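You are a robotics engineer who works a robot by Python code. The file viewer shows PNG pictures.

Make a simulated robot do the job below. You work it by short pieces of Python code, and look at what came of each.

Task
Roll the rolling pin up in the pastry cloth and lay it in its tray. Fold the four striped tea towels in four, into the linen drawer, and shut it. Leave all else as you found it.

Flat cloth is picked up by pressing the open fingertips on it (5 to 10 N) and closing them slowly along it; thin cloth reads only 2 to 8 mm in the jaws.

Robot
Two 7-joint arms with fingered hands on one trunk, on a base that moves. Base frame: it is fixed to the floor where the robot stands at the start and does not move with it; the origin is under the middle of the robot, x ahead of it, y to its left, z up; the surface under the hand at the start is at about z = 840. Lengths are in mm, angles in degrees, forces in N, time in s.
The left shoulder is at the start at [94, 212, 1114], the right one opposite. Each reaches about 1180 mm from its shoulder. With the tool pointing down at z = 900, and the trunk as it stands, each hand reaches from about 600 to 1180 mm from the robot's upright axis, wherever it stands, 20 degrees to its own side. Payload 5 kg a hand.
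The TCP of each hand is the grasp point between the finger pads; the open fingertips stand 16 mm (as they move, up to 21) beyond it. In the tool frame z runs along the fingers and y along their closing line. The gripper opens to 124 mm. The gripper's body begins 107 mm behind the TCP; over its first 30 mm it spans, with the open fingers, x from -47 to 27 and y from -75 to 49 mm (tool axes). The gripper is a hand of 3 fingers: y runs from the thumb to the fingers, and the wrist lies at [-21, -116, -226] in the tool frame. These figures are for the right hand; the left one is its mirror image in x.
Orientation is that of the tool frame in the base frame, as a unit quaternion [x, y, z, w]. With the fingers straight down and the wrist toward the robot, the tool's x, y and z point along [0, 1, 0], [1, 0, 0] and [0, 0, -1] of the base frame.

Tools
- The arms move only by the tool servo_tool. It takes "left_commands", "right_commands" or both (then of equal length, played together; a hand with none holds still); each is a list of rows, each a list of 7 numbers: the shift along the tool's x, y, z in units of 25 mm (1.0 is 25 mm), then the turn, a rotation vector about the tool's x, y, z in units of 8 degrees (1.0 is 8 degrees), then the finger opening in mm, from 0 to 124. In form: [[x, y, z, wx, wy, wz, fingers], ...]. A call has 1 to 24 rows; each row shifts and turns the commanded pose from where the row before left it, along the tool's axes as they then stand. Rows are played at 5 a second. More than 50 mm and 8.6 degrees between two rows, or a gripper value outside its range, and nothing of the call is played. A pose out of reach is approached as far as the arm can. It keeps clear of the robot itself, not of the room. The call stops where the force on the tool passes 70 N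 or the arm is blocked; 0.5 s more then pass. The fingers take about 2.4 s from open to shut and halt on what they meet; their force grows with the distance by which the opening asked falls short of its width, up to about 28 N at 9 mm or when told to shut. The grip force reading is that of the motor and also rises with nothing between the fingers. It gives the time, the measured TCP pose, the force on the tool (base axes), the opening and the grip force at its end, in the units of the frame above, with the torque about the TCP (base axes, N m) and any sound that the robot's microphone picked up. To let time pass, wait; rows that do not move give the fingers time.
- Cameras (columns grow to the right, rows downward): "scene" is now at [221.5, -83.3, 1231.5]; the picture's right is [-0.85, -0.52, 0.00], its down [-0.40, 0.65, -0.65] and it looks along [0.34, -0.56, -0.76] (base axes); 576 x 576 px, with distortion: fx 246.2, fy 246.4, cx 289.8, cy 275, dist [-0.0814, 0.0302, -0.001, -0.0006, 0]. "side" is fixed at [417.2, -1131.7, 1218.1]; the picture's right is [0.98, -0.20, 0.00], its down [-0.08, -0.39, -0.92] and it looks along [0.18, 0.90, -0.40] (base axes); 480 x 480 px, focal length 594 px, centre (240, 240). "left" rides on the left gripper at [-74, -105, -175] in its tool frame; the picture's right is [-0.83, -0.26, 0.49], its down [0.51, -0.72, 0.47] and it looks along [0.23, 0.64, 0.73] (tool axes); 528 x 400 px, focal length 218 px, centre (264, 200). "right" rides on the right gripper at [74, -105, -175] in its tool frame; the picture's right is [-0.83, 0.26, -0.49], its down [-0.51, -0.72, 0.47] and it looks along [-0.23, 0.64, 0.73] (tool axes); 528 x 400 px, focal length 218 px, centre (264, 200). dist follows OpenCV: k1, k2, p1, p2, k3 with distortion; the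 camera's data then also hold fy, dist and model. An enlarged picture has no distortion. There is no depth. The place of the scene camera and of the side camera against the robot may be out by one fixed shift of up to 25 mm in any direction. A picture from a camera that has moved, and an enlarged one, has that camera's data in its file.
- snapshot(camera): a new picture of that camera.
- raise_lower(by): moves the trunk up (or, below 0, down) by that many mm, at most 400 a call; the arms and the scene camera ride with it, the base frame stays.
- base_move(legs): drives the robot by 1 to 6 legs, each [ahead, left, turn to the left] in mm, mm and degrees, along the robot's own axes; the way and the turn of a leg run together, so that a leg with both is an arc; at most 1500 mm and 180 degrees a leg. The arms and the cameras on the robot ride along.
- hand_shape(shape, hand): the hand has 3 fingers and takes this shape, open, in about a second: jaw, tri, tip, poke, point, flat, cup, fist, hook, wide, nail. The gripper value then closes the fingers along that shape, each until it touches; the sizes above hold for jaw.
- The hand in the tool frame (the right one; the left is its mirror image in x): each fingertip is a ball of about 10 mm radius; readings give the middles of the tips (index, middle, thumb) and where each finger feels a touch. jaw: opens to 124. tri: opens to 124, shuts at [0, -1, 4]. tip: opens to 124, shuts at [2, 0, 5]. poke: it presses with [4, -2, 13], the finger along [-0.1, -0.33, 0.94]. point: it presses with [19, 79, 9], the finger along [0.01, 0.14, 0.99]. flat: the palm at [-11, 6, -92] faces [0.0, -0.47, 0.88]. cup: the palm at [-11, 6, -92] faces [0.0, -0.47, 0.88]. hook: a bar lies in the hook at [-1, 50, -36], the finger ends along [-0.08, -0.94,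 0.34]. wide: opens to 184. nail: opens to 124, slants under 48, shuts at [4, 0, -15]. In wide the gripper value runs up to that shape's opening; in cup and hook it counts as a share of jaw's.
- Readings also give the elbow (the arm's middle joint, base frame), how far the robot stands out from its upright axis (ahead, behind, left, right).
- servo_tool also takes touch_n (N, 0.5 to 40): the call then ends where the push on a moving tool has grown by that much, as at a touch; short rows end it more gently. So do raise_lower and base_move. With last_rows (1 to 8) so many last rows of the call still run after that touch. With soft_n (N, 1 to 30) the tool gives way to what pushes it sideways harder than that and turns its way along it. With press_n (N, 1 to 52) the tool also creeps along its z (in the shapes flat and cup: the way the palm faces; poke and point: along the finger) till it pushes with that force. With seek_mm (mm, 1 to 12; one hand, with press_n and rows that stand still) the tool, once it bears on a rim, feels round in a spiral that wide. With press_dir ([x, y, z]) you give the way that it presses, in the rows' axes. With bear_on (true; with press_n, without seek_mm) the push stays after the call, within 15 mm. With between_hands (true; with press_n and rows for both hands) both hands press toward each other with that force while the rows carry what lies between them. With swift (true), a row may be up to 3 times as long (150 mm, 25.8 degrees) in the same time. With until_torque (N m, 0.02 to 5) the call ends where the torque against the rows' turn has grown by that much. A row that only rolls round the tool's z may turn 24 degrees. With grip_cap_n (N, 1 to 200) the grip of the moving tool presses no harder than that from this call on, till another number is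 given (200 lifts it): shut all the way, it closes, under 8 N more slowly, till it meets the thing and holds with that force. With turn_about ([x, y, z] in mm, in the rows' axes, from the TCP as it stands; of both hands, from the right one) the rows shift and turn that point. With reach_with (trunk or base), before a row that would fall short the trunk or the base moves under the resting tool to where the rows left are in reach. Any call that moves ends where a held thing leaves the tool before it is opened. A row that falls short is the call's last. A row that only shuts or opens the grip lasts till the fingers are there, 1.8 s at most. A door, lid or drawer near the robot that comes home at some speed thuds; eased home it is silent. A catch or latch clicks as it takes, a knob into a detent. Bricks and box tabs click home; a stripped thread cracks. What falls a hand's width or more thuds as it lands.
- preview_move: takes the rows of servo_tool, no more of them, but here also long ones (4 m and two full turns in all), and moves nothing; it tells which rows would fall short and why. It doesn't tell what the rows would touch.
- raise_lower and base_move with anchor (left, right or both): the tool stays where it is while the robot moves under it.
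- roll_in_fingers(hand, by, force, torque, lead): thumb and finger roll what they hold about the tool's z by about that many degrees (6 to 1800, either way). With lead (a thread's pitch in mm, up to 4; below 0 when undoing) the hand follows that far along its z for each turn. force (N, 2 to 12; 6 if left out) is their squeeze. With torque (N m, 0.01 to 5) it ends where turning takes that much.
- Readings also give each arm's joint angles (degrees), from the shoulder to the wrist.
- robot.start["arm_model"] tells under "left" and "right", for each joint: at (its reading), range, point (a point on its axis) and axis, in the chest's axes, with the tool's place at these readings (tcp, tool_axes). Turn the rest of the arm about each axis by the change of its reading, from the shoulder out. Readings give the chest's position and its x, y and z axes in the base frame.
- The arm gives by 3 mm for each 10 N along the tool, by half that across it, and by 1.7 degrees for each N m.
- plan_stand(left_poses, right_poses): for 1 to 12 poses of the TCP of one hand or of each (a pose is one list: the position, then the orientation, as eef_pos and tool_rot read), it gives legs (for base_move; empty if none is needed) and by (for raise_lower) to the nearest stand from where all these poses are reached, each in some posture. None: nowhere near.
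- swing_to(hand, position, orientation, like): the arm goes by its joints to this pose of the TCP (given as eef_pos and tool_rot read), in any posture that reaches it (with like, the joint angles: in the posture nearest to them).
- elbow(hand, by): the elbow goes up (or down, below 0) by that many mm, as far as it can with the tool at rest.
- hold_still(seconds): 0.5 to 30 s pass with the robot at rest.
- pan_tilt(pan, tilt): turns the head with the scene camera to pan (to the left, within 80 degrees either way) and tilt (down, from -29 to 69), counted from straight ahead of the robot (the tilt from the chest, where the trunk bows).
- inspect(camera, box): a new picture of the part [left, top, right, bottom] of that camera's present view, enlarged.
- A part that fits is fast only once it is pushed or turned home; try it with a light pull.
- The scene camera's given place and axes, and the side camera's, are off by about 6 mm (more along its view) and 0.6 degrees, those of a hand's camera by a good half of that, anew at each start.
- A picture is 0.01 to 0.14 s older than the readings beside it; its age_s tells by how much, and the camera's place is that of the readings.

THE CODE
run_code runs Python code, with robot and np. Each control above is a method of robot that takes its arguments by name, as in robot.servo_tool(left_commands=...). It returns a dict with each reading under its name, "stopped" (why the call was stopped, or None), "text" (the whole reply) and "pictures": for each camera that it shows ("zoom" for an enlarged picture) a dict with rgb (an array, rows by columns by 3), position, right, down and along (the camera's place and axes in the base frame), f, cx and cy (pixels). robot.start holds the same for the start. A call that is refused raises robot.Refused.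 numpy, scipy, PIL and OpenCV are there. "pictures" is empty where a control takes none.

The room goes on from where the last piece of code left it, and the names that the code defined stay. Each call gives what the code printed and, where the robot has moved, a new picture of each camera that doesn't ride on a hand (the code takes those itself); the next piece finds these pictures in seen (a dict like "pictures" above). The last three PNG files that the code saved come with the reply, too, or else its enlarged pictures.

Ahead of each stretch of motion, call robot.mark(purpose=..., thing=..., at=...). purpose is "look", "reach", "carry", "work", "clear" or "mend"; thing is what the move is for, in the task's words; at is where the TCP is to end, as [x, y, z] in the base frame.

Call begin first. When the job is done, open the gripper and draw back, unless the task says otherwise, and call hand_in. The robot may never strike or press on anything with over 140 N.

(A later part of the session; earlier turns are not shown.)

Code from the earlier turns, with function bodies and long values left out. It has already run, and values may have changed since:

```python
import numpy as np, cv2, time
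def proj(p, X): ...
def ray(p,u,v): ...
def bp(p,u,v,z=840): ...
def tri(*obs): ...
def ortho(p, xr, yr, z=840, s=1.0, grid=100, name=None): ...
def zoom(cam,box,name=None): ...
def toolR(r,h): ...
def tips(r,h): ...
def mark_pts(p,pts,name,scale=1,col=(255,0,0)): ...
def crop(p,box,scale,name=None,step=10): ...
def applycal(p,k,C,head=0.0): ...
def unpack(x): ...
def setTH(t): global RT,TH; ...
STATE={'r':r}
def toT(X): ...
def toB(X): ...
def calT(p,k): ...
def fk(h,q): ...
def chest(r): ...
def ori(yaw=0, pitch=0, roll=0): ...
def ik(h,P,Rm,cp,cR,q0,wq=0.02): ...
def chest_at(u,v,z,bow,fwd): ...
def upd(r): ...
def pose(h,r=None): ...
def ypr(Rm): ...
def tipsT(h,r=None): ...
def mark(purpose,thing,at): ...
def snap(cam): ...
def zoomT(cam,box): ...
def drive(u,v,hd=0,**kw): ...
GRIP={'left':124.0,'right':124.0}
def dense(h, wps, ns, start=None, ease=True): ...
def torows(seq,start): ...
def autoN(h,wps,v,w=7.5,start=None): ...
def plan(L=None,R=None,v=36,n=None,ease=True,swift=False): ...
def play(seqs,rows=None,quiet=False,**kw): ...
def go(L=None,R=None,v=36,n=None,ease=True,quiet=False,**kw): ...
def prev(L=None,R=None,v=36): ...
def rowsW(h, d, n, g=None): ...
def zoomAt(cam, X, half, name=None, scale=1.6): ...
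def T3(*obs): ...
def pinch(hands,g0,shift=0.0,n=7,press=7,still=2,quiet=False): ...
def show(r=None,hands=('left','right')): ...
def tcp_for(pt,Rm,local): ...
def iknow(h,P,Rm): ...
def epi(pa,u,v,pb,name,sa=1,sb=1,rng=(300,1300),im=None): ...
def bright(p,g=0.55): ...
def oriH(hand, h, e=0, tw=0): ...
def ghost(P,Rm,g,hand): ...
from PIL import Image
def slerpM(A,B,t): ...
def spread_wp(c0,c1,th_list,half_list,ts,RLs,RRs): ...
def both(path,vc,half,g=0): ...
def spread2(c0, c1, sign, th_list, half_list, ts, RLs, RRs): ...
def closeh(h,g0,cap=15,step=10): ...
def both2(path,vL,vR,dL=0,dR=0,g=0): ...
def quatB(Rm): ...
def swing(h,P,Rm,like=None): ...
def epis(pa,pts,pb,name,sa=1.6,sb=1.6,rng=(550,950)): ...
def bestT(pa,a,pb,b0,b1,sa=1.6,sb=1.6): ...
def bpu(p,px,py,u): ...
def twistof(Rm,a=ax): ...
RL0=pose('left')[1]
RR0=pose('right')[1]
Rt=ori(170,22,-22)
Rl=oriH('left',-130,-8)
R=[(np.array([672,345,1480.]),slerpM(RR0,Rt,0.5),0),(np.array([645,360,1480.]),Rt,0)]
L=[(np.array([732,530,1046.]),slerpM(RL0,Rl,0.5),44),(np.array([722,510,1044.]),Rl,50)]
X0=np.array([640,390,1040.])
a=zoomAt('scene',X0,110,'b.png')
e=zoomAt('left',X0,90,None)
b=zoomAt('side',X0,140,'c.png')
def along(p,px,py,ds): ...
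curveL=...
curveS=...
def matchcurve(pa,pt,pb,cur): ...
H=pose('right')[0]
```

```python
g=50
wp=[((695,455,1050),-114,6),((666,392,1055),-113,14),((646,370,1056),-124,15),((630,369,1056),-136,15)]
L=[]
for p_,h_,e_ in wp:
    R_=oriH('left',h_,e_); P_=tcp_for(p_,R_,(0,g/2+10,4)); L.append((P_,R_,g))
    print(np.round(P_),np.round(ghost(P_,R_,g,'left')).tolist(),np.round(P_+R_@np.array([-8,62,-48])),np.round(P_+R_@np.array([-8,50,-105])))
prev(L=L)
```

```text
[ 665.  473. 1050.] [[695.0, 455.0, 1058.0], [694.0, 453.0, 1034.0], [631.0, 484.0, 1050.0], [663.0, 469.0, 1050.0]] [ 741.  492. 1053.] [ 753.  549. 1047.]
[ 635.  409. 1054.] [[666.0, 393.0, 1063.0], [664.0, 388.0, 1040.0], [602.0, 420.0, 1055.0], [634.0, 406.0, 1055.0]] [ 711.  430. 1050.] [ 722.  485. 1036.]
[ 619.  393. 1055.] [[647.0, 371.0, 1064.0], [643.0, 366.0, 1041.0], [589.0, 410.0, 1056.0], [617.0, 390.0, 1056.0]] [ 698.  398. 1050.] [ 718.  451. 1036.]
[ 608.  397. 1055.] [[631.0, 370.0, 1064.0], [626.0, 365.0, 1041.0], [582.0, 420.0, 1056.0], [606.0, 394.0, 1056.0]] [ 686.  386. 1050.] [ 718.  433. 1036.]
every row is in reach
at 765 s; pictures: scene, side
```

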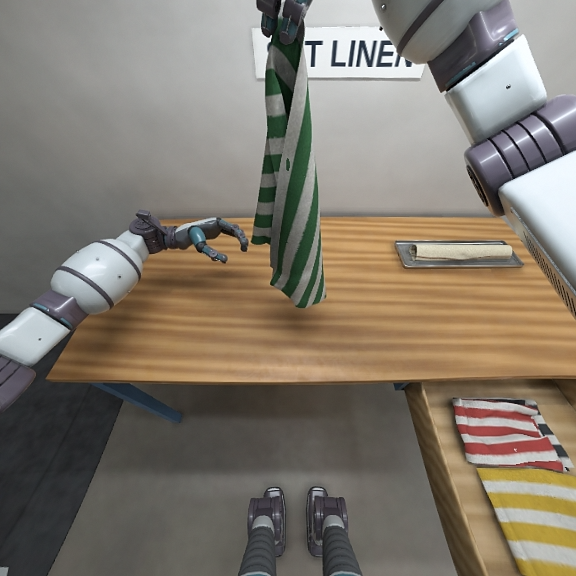

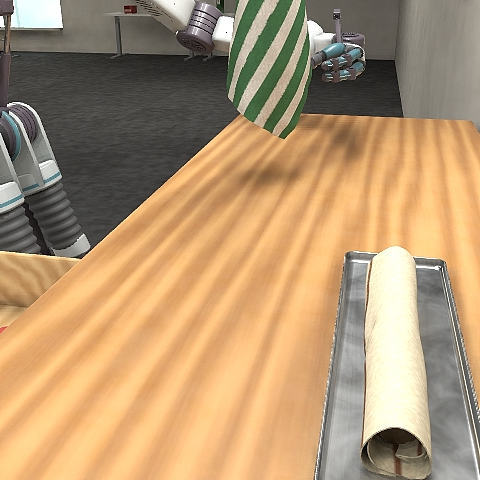

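```python
e_prev=e
go(L=L[:1],n=[6])
X0=np.array([635,395,1050.])
e=zoomAt('left',X0,60,None); Image.fromarray(cv2.resize(bright(e,0.7)['rgb'],None,fx=1.6,fy=1.6,interpolation=cv2.INTER_CUBIC)).save('a.png')
a=zoomAt('scene',X0,90,'b.png')
print(e['position'])
```

```text
t 766.7 stopped None base [ 87.94 341.16] 0.1 chest [  90.66  340.95 1365.9 ]
  left [ 664.34  472.78 1050.3 ] ypr [-24.24   0.15 -96.22] gap 50.3 gf 0.1 F [0.01 1.21 0.5 ] Mtool [ 0. -2.  2.] elb [ 237.15  883.98 1038.4 ] q [ 28  46 -30  96 145 -53  -2]
[ 642.55  682.01 1102.8 ]
at 767 s; pictures: scene, side, a.png, b.png
```

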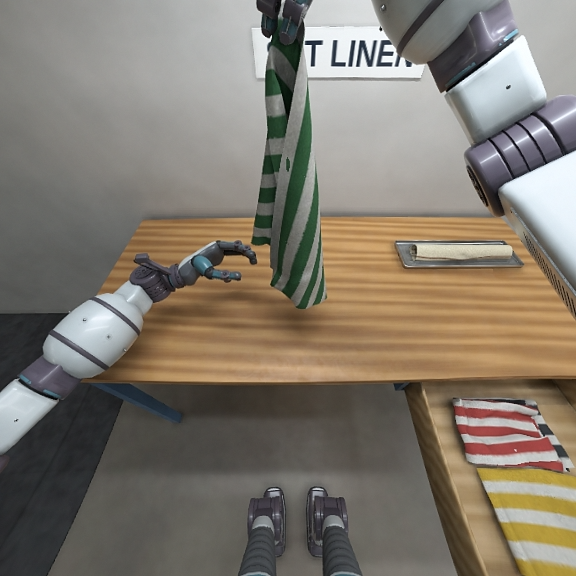

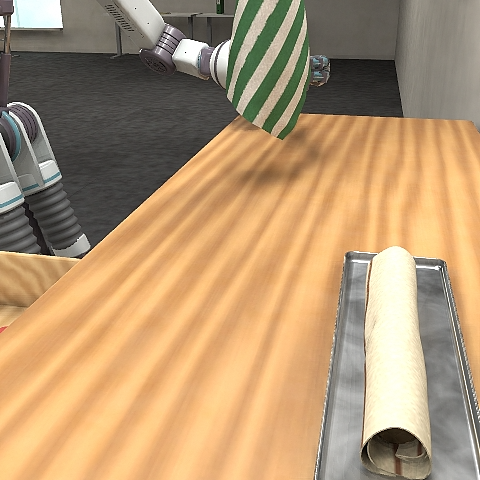

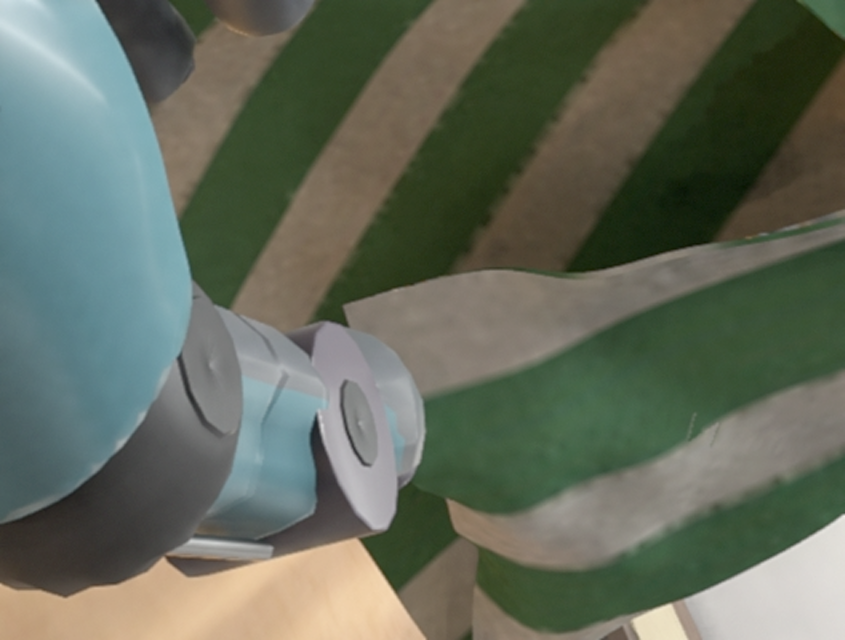

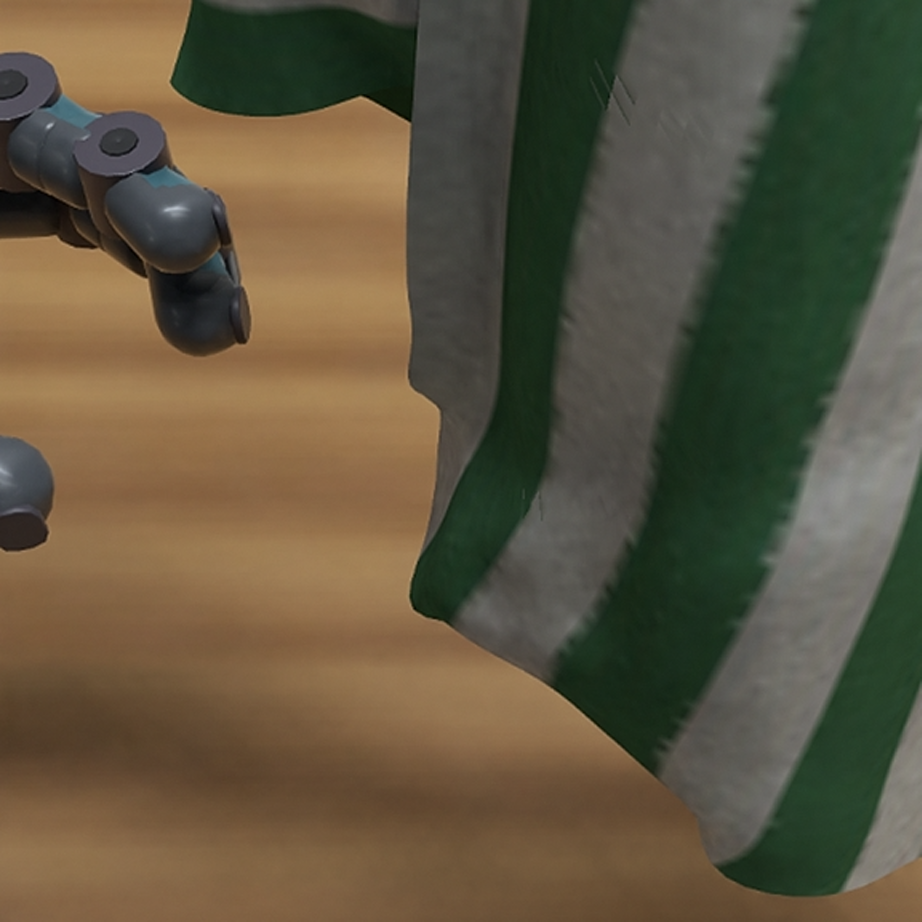

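```python
print('tip',T3((e_prev,1.6,408,322),(e,1.6,343,305)))
print('edge',T3((e_prev,1.6,505,288),(e,1.6,495,269)))
print('kink',T3((e_prev,1.6,565,292),(e,1.6,578,276)))
print('scratch',T3((e_prev,1.6,653,352),(e,1.6,700,428)),T3((e,1.6,700,428),(a,1.6,535,503)))
print('g/w2',T3((e,1.6,446,498),(a,1.6,448,621)))
```

```text
tip (array([ 644.8 ,  396.61, 1037.71]), array([0.7, 0.7]))
edge (array([ 639.32,  395.03, 1066.06]), array([0., 0.]))
kink (array([ 632.25,  399.22, 1079.66]), array([0., 0.]))
scratch (array([ 597.82,  377.46, 1085.53]), array([0.4, 0.4])) (array([ 597.28,  378.63, 1085.55]), array([0.7, 0.7]))
g/w2 (array([ 606.15,  397.38, 1039.76]), array([0.8, 0.8]))
at 767 s; pictures: none, as the robot has not moved
```

```python
wp=[((668,395,1055),-113,14),((649,373,1056),-124,15),((633,372,1056),-138,15)]
L=[]
for p_,h_,e_ in wp:
    R_=oriH('left',h_,e_); L.append((tcp_for(p_,R_,(0,g/2+10,4)),R_,g))
go(L=L,n=[5,3,4])
X0=np.array([625,395,1055.])
e=zoomAt('left',X0,60,None); Image.fromarray(cv2.resize(bright(e,0.7)['rgb'],None,fx=1.6,fy=1.6,interpolation=cv2.INTER_CUBIC)).save('a.png')
a=zoomAt('scene',X0,90,'b.png'); print(tipsT('left'))
```

```text
t 769.6 stopped None base [ 87.94 341.16] 0.1 chest [  90.98  340.98 1366.9 ]
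  left [ 612.12  400.5  1054.6 ] ypr [ -47.84    0.1  -105.33] gap 50.3 gf 0.1 F [0.72 0.1  0.1 ] Mtool [-1.  1. -2.] elb [ 292.59  815.29 1004.4 ] q [ 34  36 -36  90 144 -72   5]
[[ 633.34  373.33 1064.06]
 [ 628.57  369.22 1040.69]
 [ 585.7   425.14 1055.16]]
at 770 s; pictures: scene, side, a.png, b.png
```

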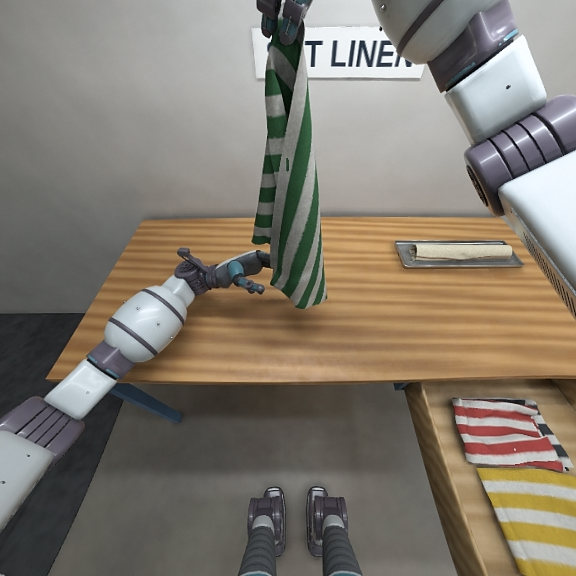

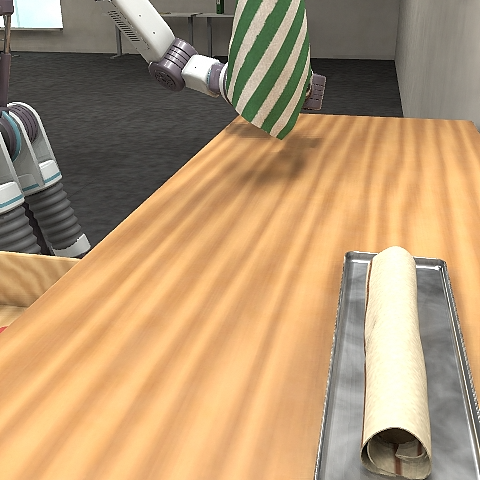

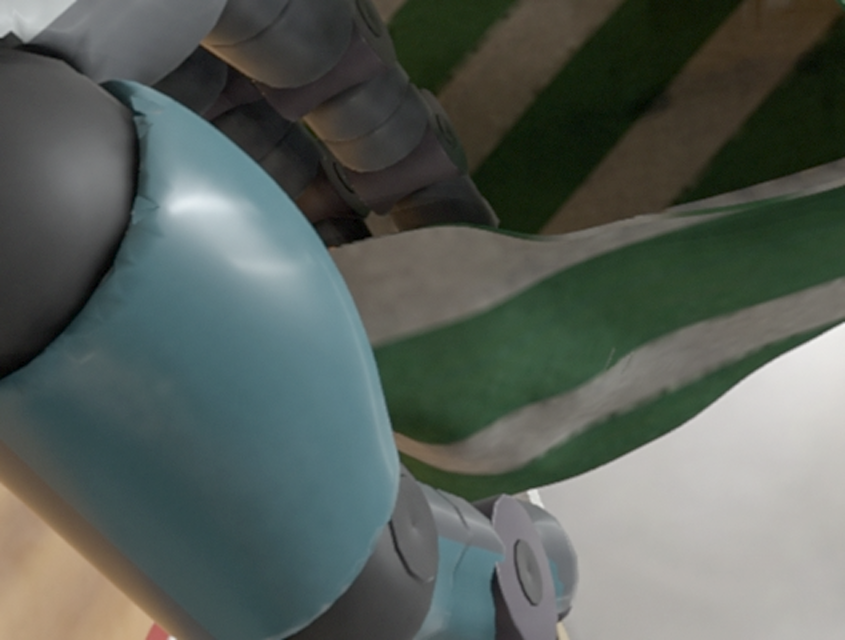

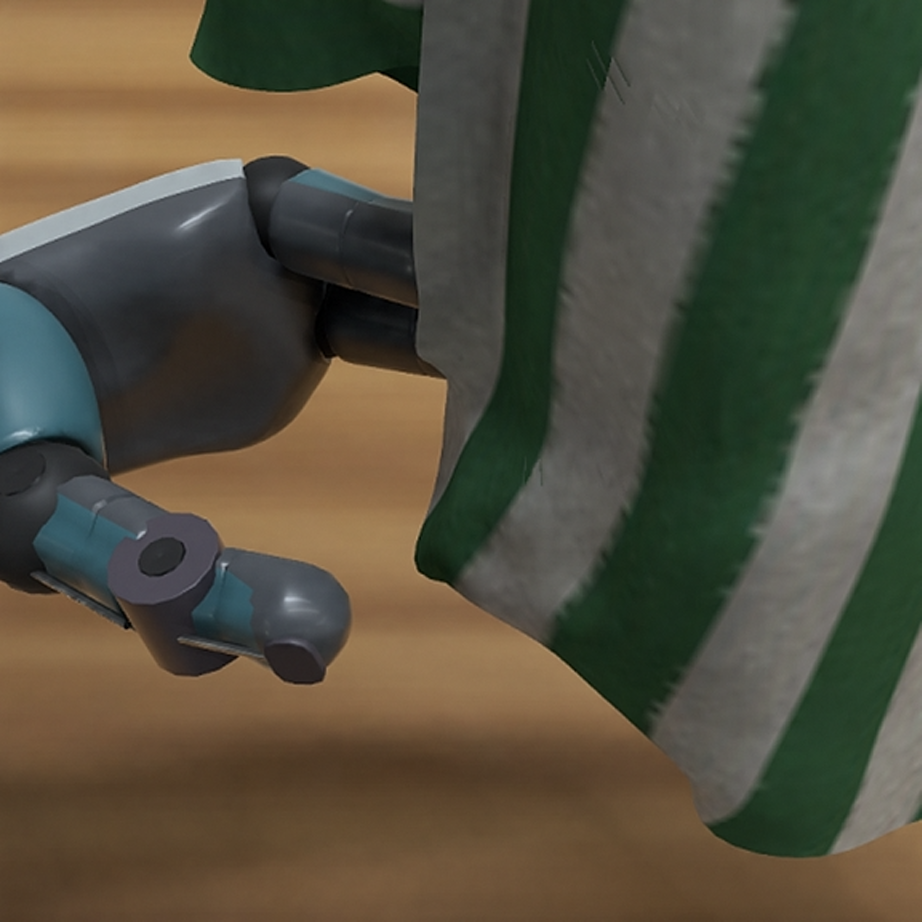

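```python
Rc=pose('left')[1]
go(L=[(np.array([615,403,1055.]),Rc,36),(np.array([621,405,1055.5]),Rc,18),(np.array([626,404,1056.]),Rc,0),(np.array([626,404,1056.]),Rc,0)],n=[2,3,3,3],ease=False,grip_cap_n=15,quiet=True)
r=STATE['r']; print(r['stopped'],r['left_finger_gap'],r['left_gripper_force'])
if r['stopped'] or r['left_gripper_force']<10: closeh('left',5)
GRIP['left']=0.0
show(); print(STATE['r']['left_fingertips'])
e=zoomAt('left',X0,60,None); Image.fromarray(cv2.resize(bright(e,0.7)['rgb'],None,fx=1.6,fy=1.6,interpolation=cv2.INTER_CUBIC)).save('a.png')
a=zoomAt('scene',X0,90,'b.png')
```

```text
None 0.0 15.3
t 772.2 stopped None base [ 87.94 341.16] 0.1 chest [  90.71  341.08 1366.9 ]
  left [ 625.24  406.45 1055.8 ] ypr [ -47.75    0.2  -105.18] gap 0.0 gf 15.3 F [ 0.18  0.08 -1.4 ] Mtool [-0. -2. -1.] elb [ 299.86  811.74 1006.8 ] q [ 35  35 -36  88 144 -73   5]
  right [ 644.39  360.24 1479.1 ] ypr [169.68  22.1  -21.78] gap 0.0 gf 15.2 F [ 0.24  0.44 -0.8 ] Mtool [-0. -0.  2.] elb [ 576.61   28.38 1346.  ] q [  96   15  -42   76  144 -115  -76]
    left_mean force [0.18, 0.07, 0.18]
    right_mean force [0.14, 0.01, -0.18]
[[-8.6, 5.8, 6.7], [16.0, 2.3, 4.7], [1.2, -10.8, 3.8]]
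at 773 s; pictures: scene, side, a.png, b.png
```

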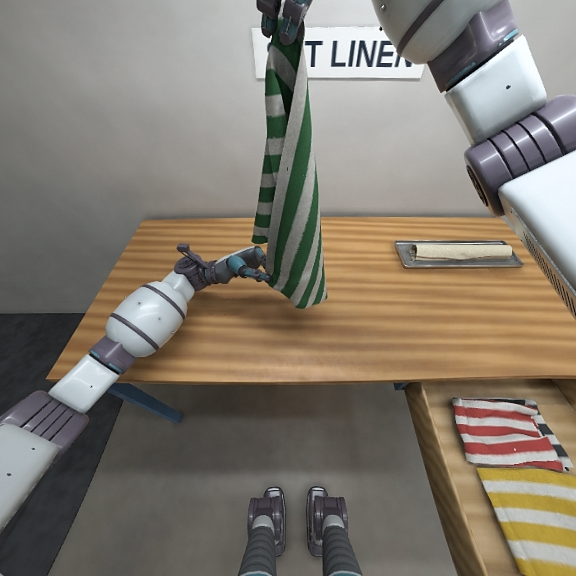

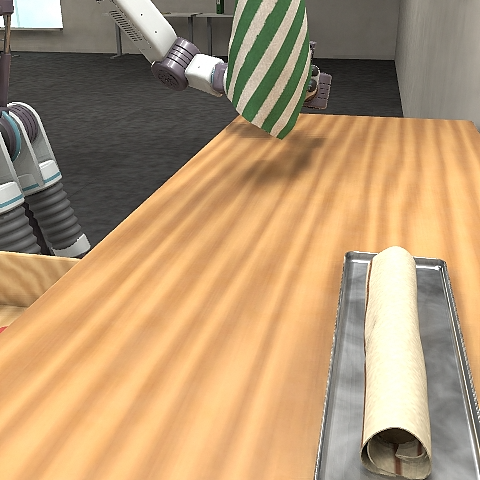

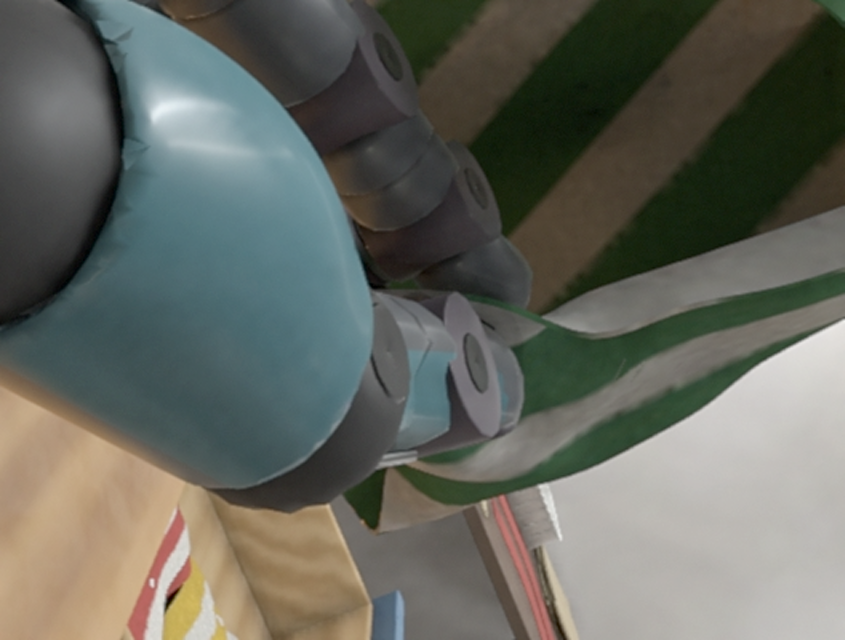

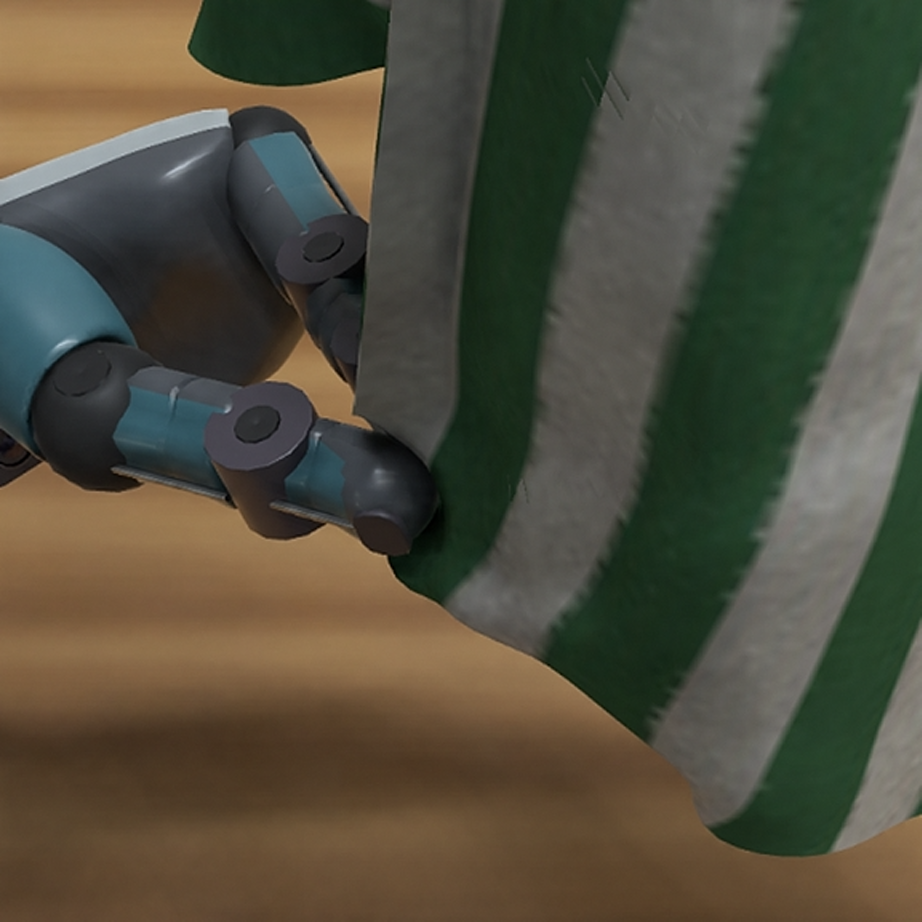

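```python
PL,RL0=pose('left'); PR,RR0=pose('right')
c0=(PL+PR)/2; c1=np.array([672,341,1205.])
RLs=[ori(-30,4,-85),ori(-16,12,-55),ori(-5,20,-24),ori(0,25,0)]
RRs=[ori(135,25,-14),ori(85,26,-4),ori(35,25,0),ori(0,25,0)]
L,R=spread2(c0,c1,-1,[26,50,73,90],[203,200,204,213],[0.2,0.55,0.85,1.0],RLs,RRs)
L[0][0][0]-=8; R[0][0][0]+=8
for a_,b_ in zip(L,R): print(a_[0],b_[0])
prev(L=L,R=R)
cp,cR=chest(STATE['r'])
for h,W in (('left',L),('right',R)):
    q=np.array(STATE['r'][h+'_joint angles'])
    for P_,R_,g in W:
        q,err,pts=ik(h,P_,R_,cp,cR,q); print(h,np.round(q),round(err,1),np.round(pts[3]),np.round(pts[5]))
```

```text
[ 634.25  463.86 1072.5 ] [ 650.25  285.89 1437.42]
[ 655.27  513.26 1104.54] [ 655.27  206.85 1361.66]
[ 666.42  542.44 1154.72] [ 666.42  152.27 1274.01]
[ 672.  554. 1205.] [ 672.  128. 1205.]
every row is in reach
left [ 29.  47. -27. 102. 135. -56.   0.] 0.0 [ 241.  893. 1052.] [ 648.  718. 1063.]
left [ 28.  64. -26. 118. 108. -33.  13.] 0.0 [ 205.  977. 1161.] [ 578.  740. 1190.]
left [ 27.  58. -12. 136.  48. -58.  50.] 0.0 [ 213.  954. 1121.] [ 501.  669. 1301.]
left [ 45.  50. -26. 143.  24. -91.  51.] 0.0 [ 314.  911. 1118.] [ 472.  575. 1360.]
right [ 89.  33. -41.  91. 137. -96. -60.] 0.0 [ 523. -108. 1302.] [ 767.  121. 1592.]
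right [ 77.  57. -39. 113. 120. -67. -32.] 0.0 [ 378. -259. 1276.] [ 643.    4. 1514.]
right [ 57.  67. -29. 134.  67. -57.  26.] 0.0 [ 276. -305. 1245.] [ 515.   20. 1429.]
right [ 51.  57. -34. 143.  26. -88.  58.] 0.0 [ 313. -260. 1168.] [ 472.  107. 1360.]
at 773 s; pictures: scene, side
```

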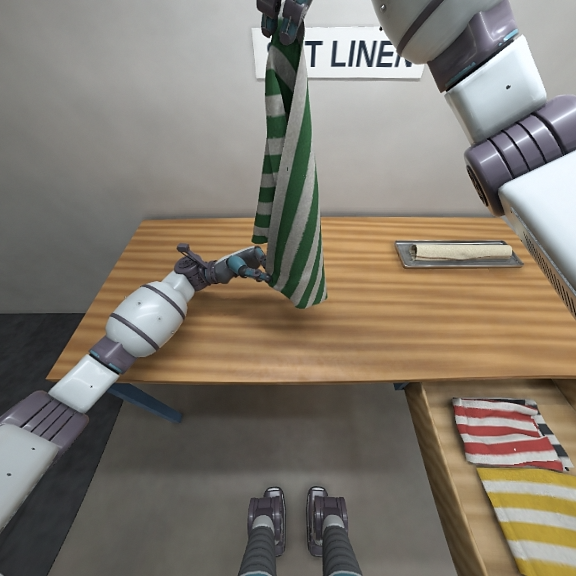

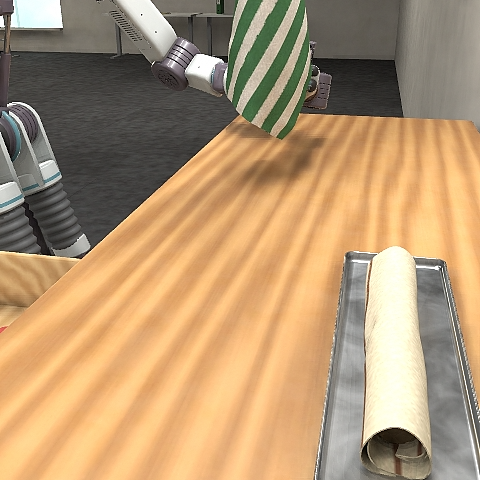

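```python
for i,dz in enumerate((25,65,40,0)):
    L[i][0][2]+=dz; R[i][0][2]+=dz
prev(L=L,R=R)
mark('work','green striped tea towel (spread it between the hands)',R[-1][0])
go(L=L,R=R,n=[6,7,7,6])
upd(robot.hold_still(seconds=1.0))
zc=zoomAt('scene',(672,341,1030),300,'a.png')
zb=zoomAt('side',(690,345,1000),220,'b.png')
pl=snap('left'); mark_pts(pl,[],'c.png',scale=1.8)
```

```text
every row is in reach
t 780.4 stopped None base [ 87.98 341.07] 0.1 chest [  91.07  341.02 1366.7 ]
  left [ 675.33  550.36 1205.5 ] ypr [-0.26 24.8   0.07] gap 0.0 gf 15.2 F [-0.22  0.01  0.5 ] Mtool [-0. -3.  4.] elb [ 318.79  957.55 1204.4 ] q [ 58  60 -42 143  27 -86  63]
  right [ 672.57  129.01 1205.2 ] ypr [ 0.25 25.23 -0.04] gap 0.0 gf 15.2 F [ 0.46  0.2  -0.8 ] Mtool [ 1.  1. -4.] elb [ 311.14 -296.37 1272.8 ] q [ 71  66 -57 143  28 -81  71]
at 782 s; pictures: scene, side, a.png, b.png, c.png
```

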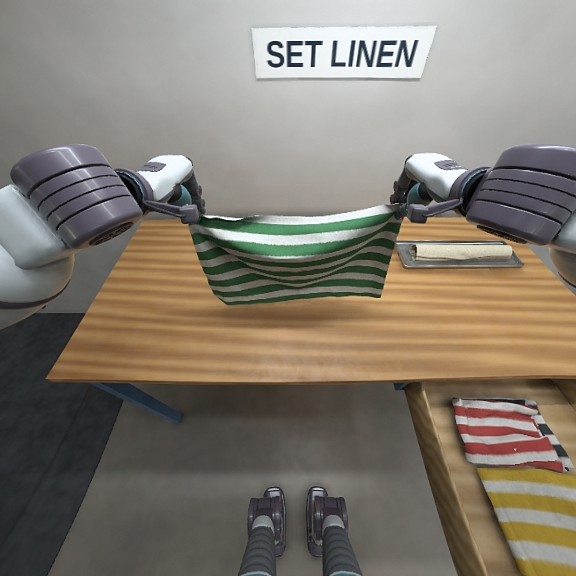

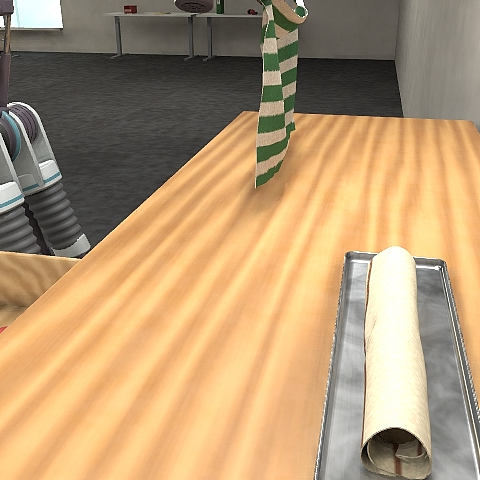

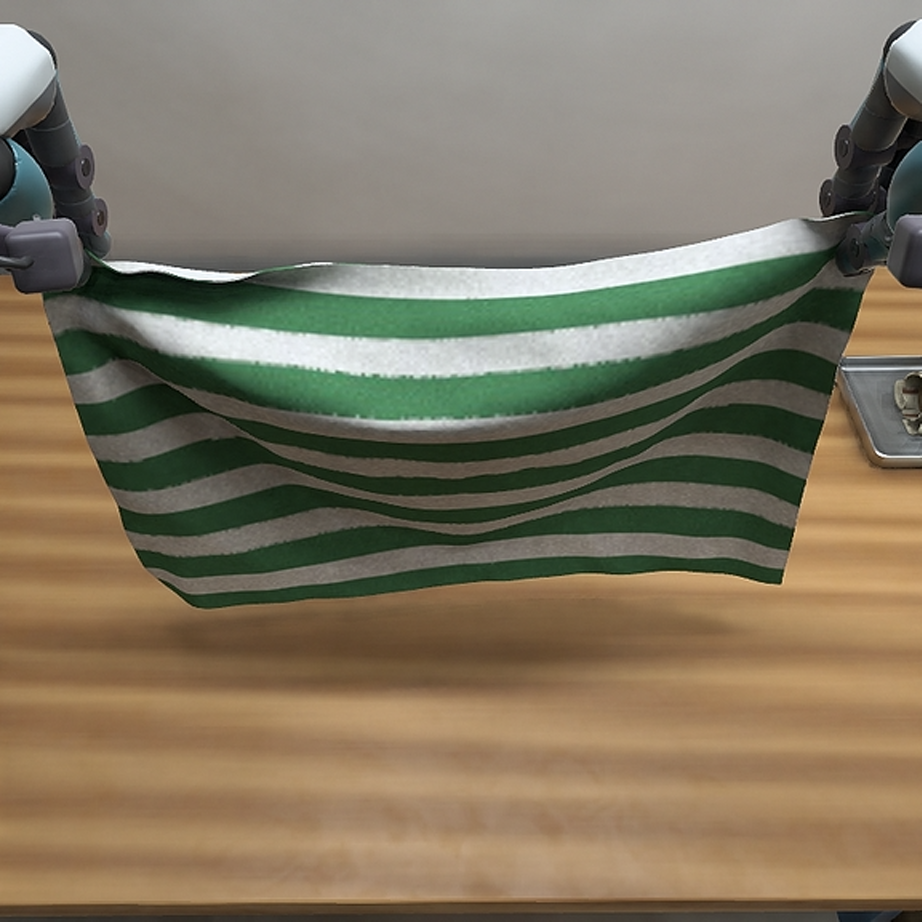

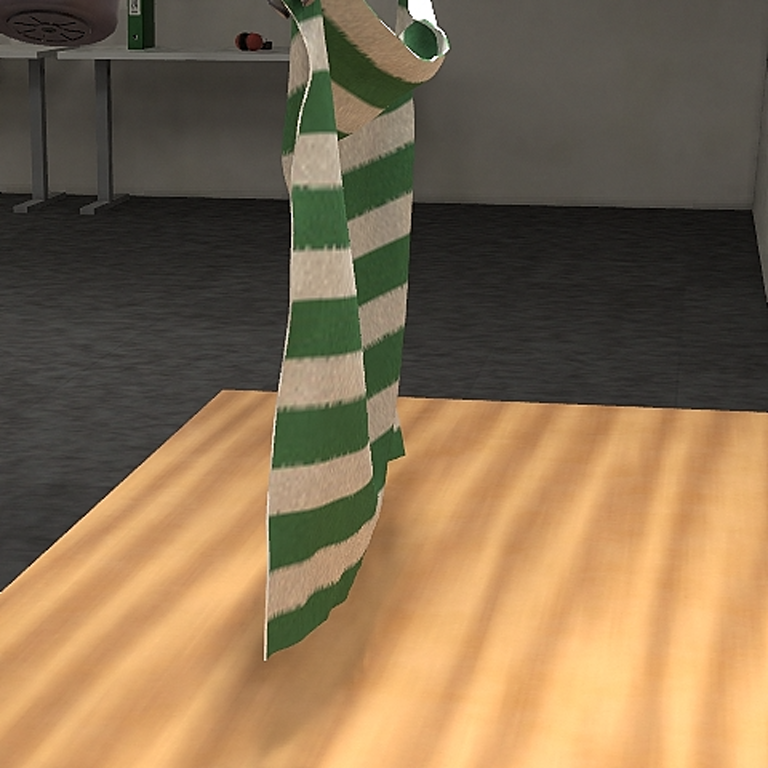

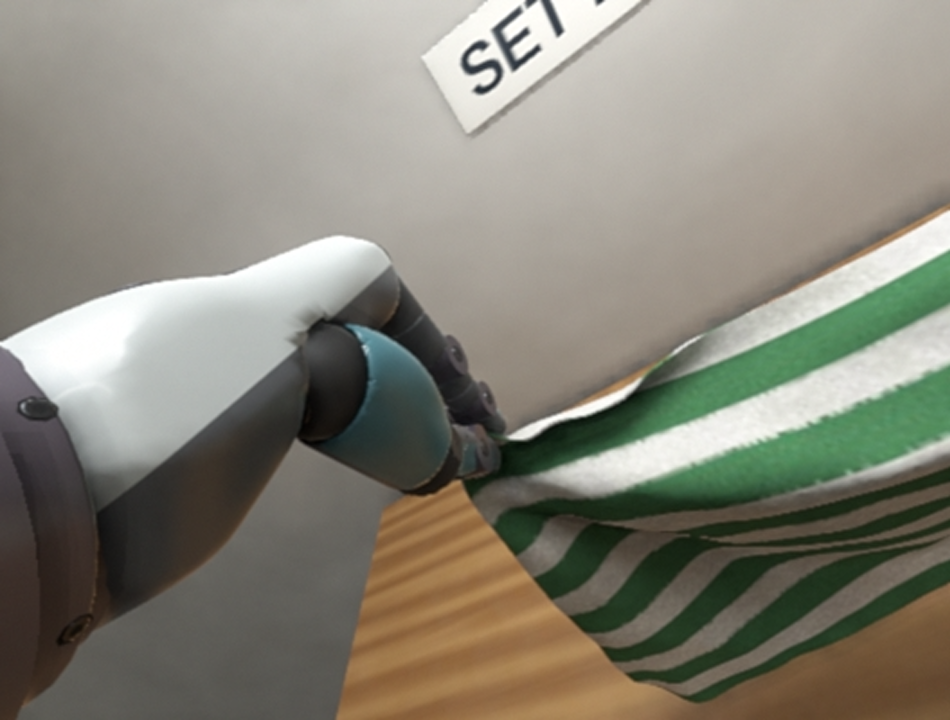

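```python
print('RB',T3((zc,1.6,782,584),(zb,1.6,266,660)))
print('LB',T3((zc,1.6,147,568),(zb,1.6,405,455)),T3((pl,1.8,634,680),(zb,1.6,405,455)))
print('LBbulge',T3((zc,1.6,200,608),(pl,1.8,700,703)))
za=zoomAt('scene',(670,550,900),70,'a.png')
zd=zoomAt('side',(680,560,910),60,'b.png')
```

```text
RB (array([668.58,  88.95, 893.62]), array([2.9, 2.9]))
LB (array([679.52, 587.08, 888.53]), array([7.6, 7.6])) (array([679.21, 586.16, 886.39]), array([6., 6.]))
LBbulge (array([660.83, 545.13, 873.28]), array([1.6, 1.6]))
at 782 s; pictures: a.png, b.png
```

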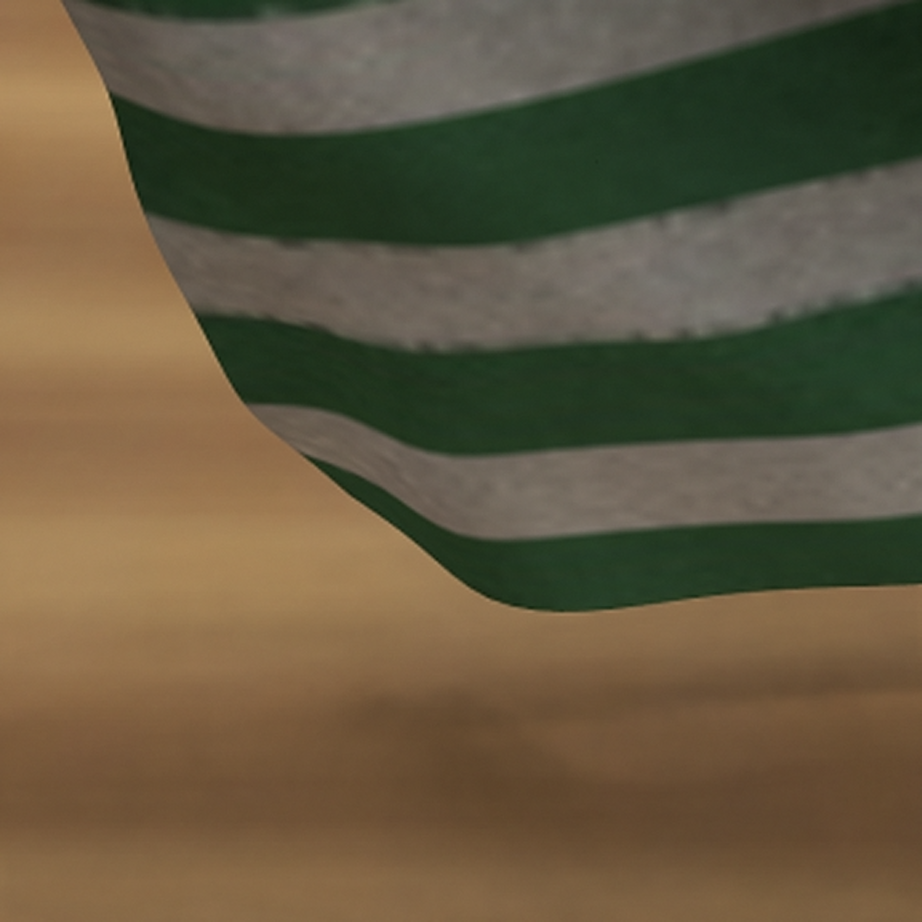

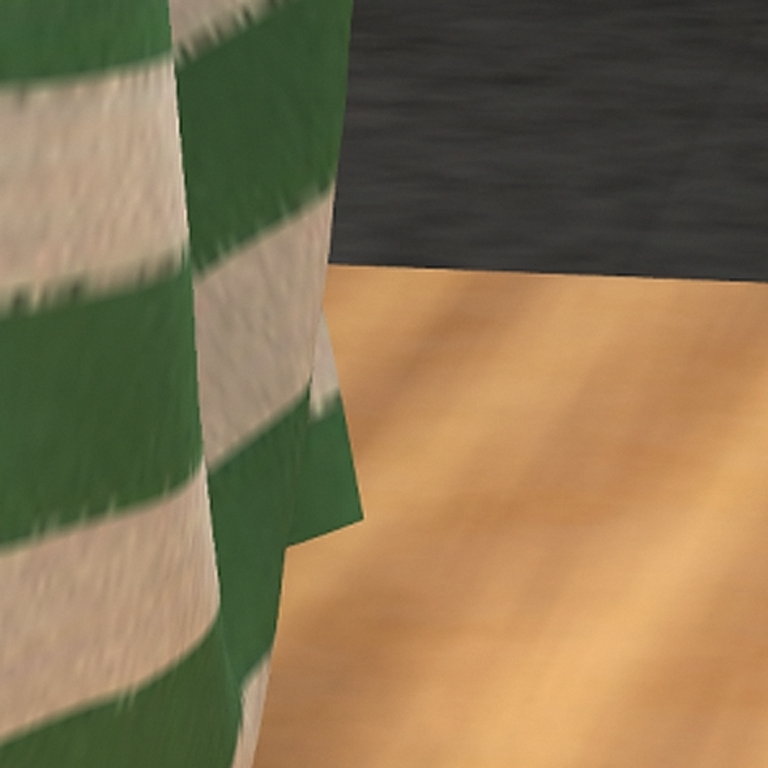

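```python
path=[(702,1184,22),(757,1158,18),(825,1110,13),(895,1040,8),(950,975,5)]
L=[(np.array([u,563,z+9],float),ori(0,p),0) for u,z,p in path]
R=[(np.array([u,119,z-5],float),ori(0,p),0) for u,z,p in path]
prev(L=L,R=R)
mark('work','green striped tea towel (lay its lower half on the table)',R[-1][0])
go(L=L,R=R,n=[3,2,3,3,4])
z=zoomAt('scene',(830,345,860),310,'a.png')
o=ortho(z,(650,1000),(50,650),z=843,s=1.6,grid=50,name='b.png')
z2=zoomAt('side',(850,345,880),170,'c.png')
```

```text
every row is in reach
t 785.4 stopped None base [ 87.94 341.16] 0.1 chest [  89.53  341.76 1367.4 ]
  left [949.48 563.29 983.2 ] ypr [0.13 5.28 0.12] gap 0.0 gf 15.2 F [ 0.48 -0.33  0.  ] Mtool [-5.  0.  0.] elb [ 443.36  818.39 1139.7 ] q [ 64  37 -52  86  34 -66  40]
  right [951.23 121.72 968.6 ] ypr [-0.12  4.96  0.06] gap 0.0 gf 15.2 F [0.87 0.5  0.  ] Mtool [-1.  2.  0.] elb [ 452.03 -151.33 1184.8 ] q [ 72  40 -66  84  38 -60  47]
at 786 s; pictures: scene, side, a.png, b.png, c.png
```

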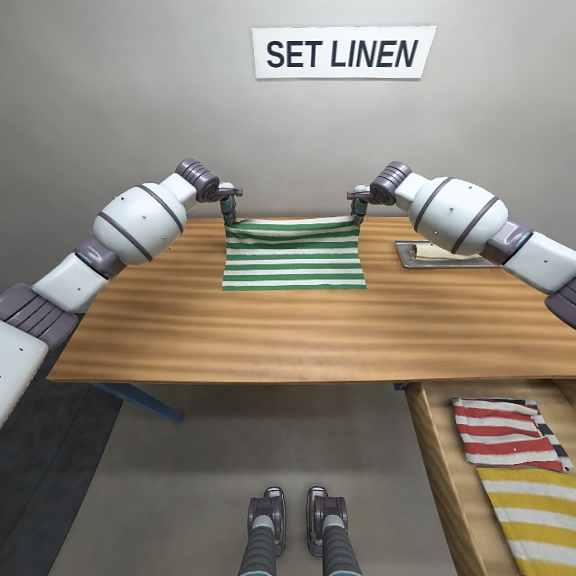

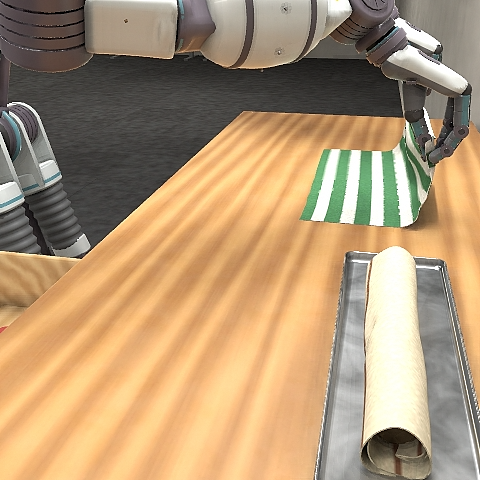

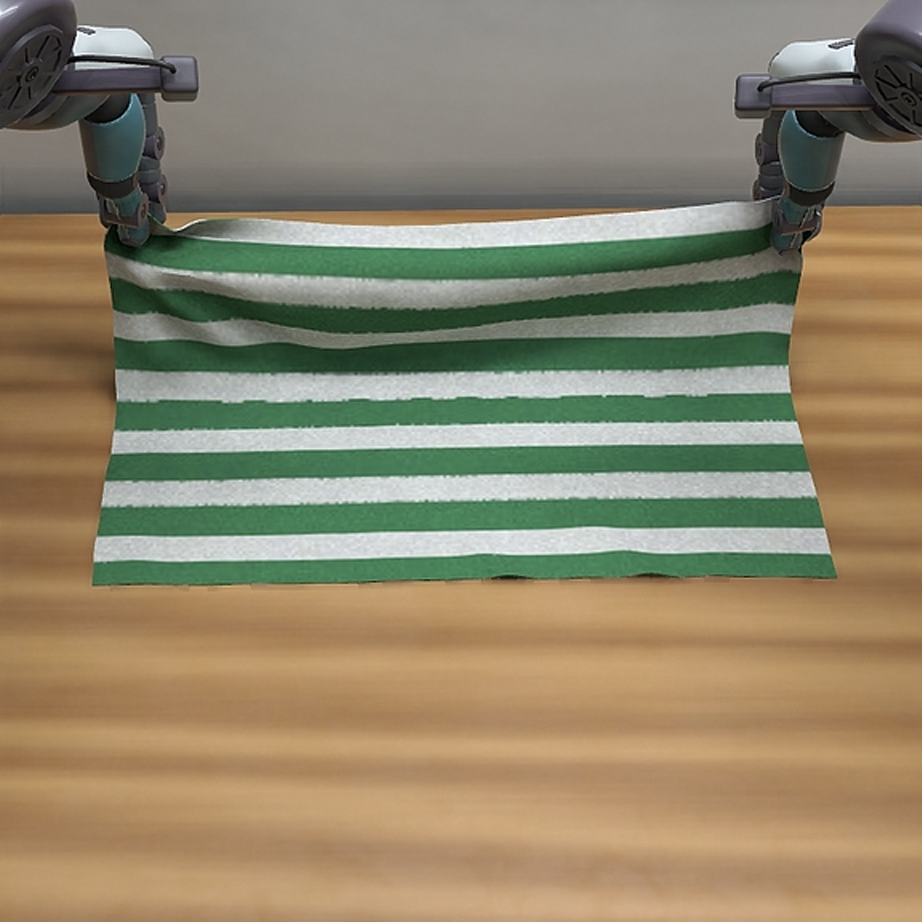

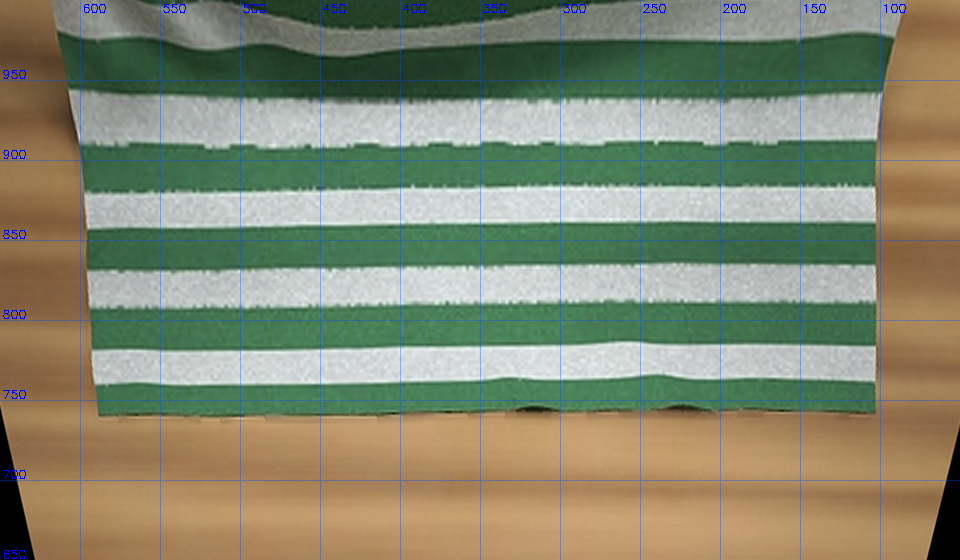

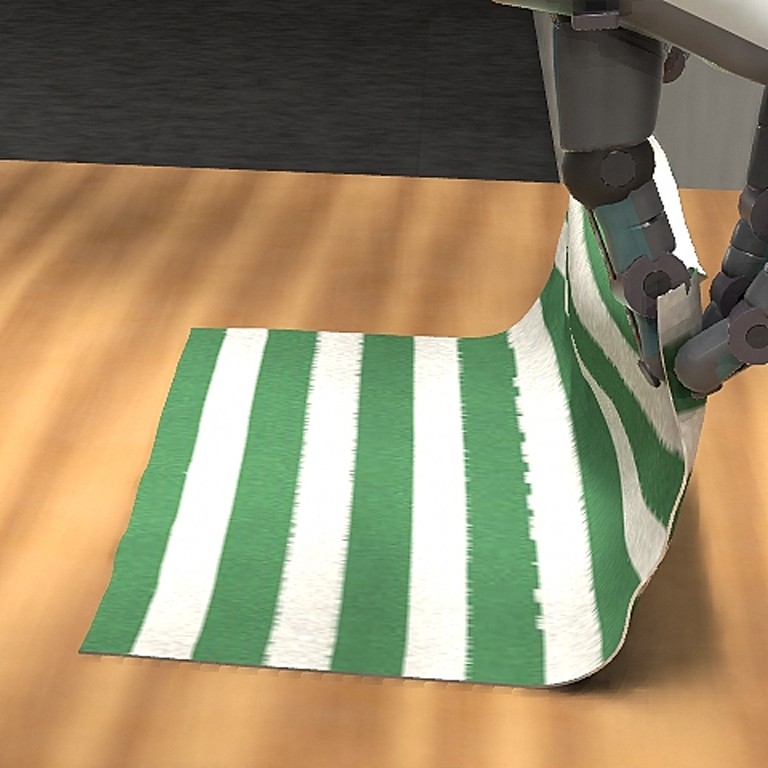

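```python
path=[(922,982,8),(865,965,13),(811,922,18),(770,880,21),(762,869,22)]
L=[(np.array([u-4,569,z+dz],float),ori(0,p),0) for (u,z,p),dz in zip(path,(8,7,5,1,0))]
R=[(np.array([u+6,120,z+dz],float),ori(0,p),0) for (u,z,p),dz in zip(path,(-5,-4,-3,-1,0))]
mark('work','green striped tea towel (first fold)',R[-1][0])
go(L=L,R=R,n=[2,3,3,3,2])
z=zoomAt('scene',(830,345,860),310,'a.png')
o=ortho(z,(650,1000),(50,650),z=848,s=1.6,grid=50,name='b.png')
z2=zoomAt('side',(830,345,870),150,'c.png')
```

```text
t 788.9 stopped None base [ 87.94 341.16] 0.1 chest [  88.84  341.35 1366.5 ]
  left [757.19 569.84 869.4 ] ypr [-0.24 21.46 -0.15] gap 0.0 gf 15.3 F [ 0.62 -2.13  0.7 ] Mtool [ 4. -5.  2.] elb [ 256.37  911.15 1077.5 ] q [ 35  51 -51 114  -2 -55  68]
  right [767.33 118.77 869.1 ] ypr [-0.13 21.9   0.1 ] gap 0.0 gf 15.1 F [-0.43  2.44  0.4 ] Mtool [-1. -3.  2.] elb [ 298.95 -238.75 1122.6 ] q [ 46  54 -65 113  -4 -56  78]
at 789 s; pictures: scene, side, a.png, b.png, c.png
```

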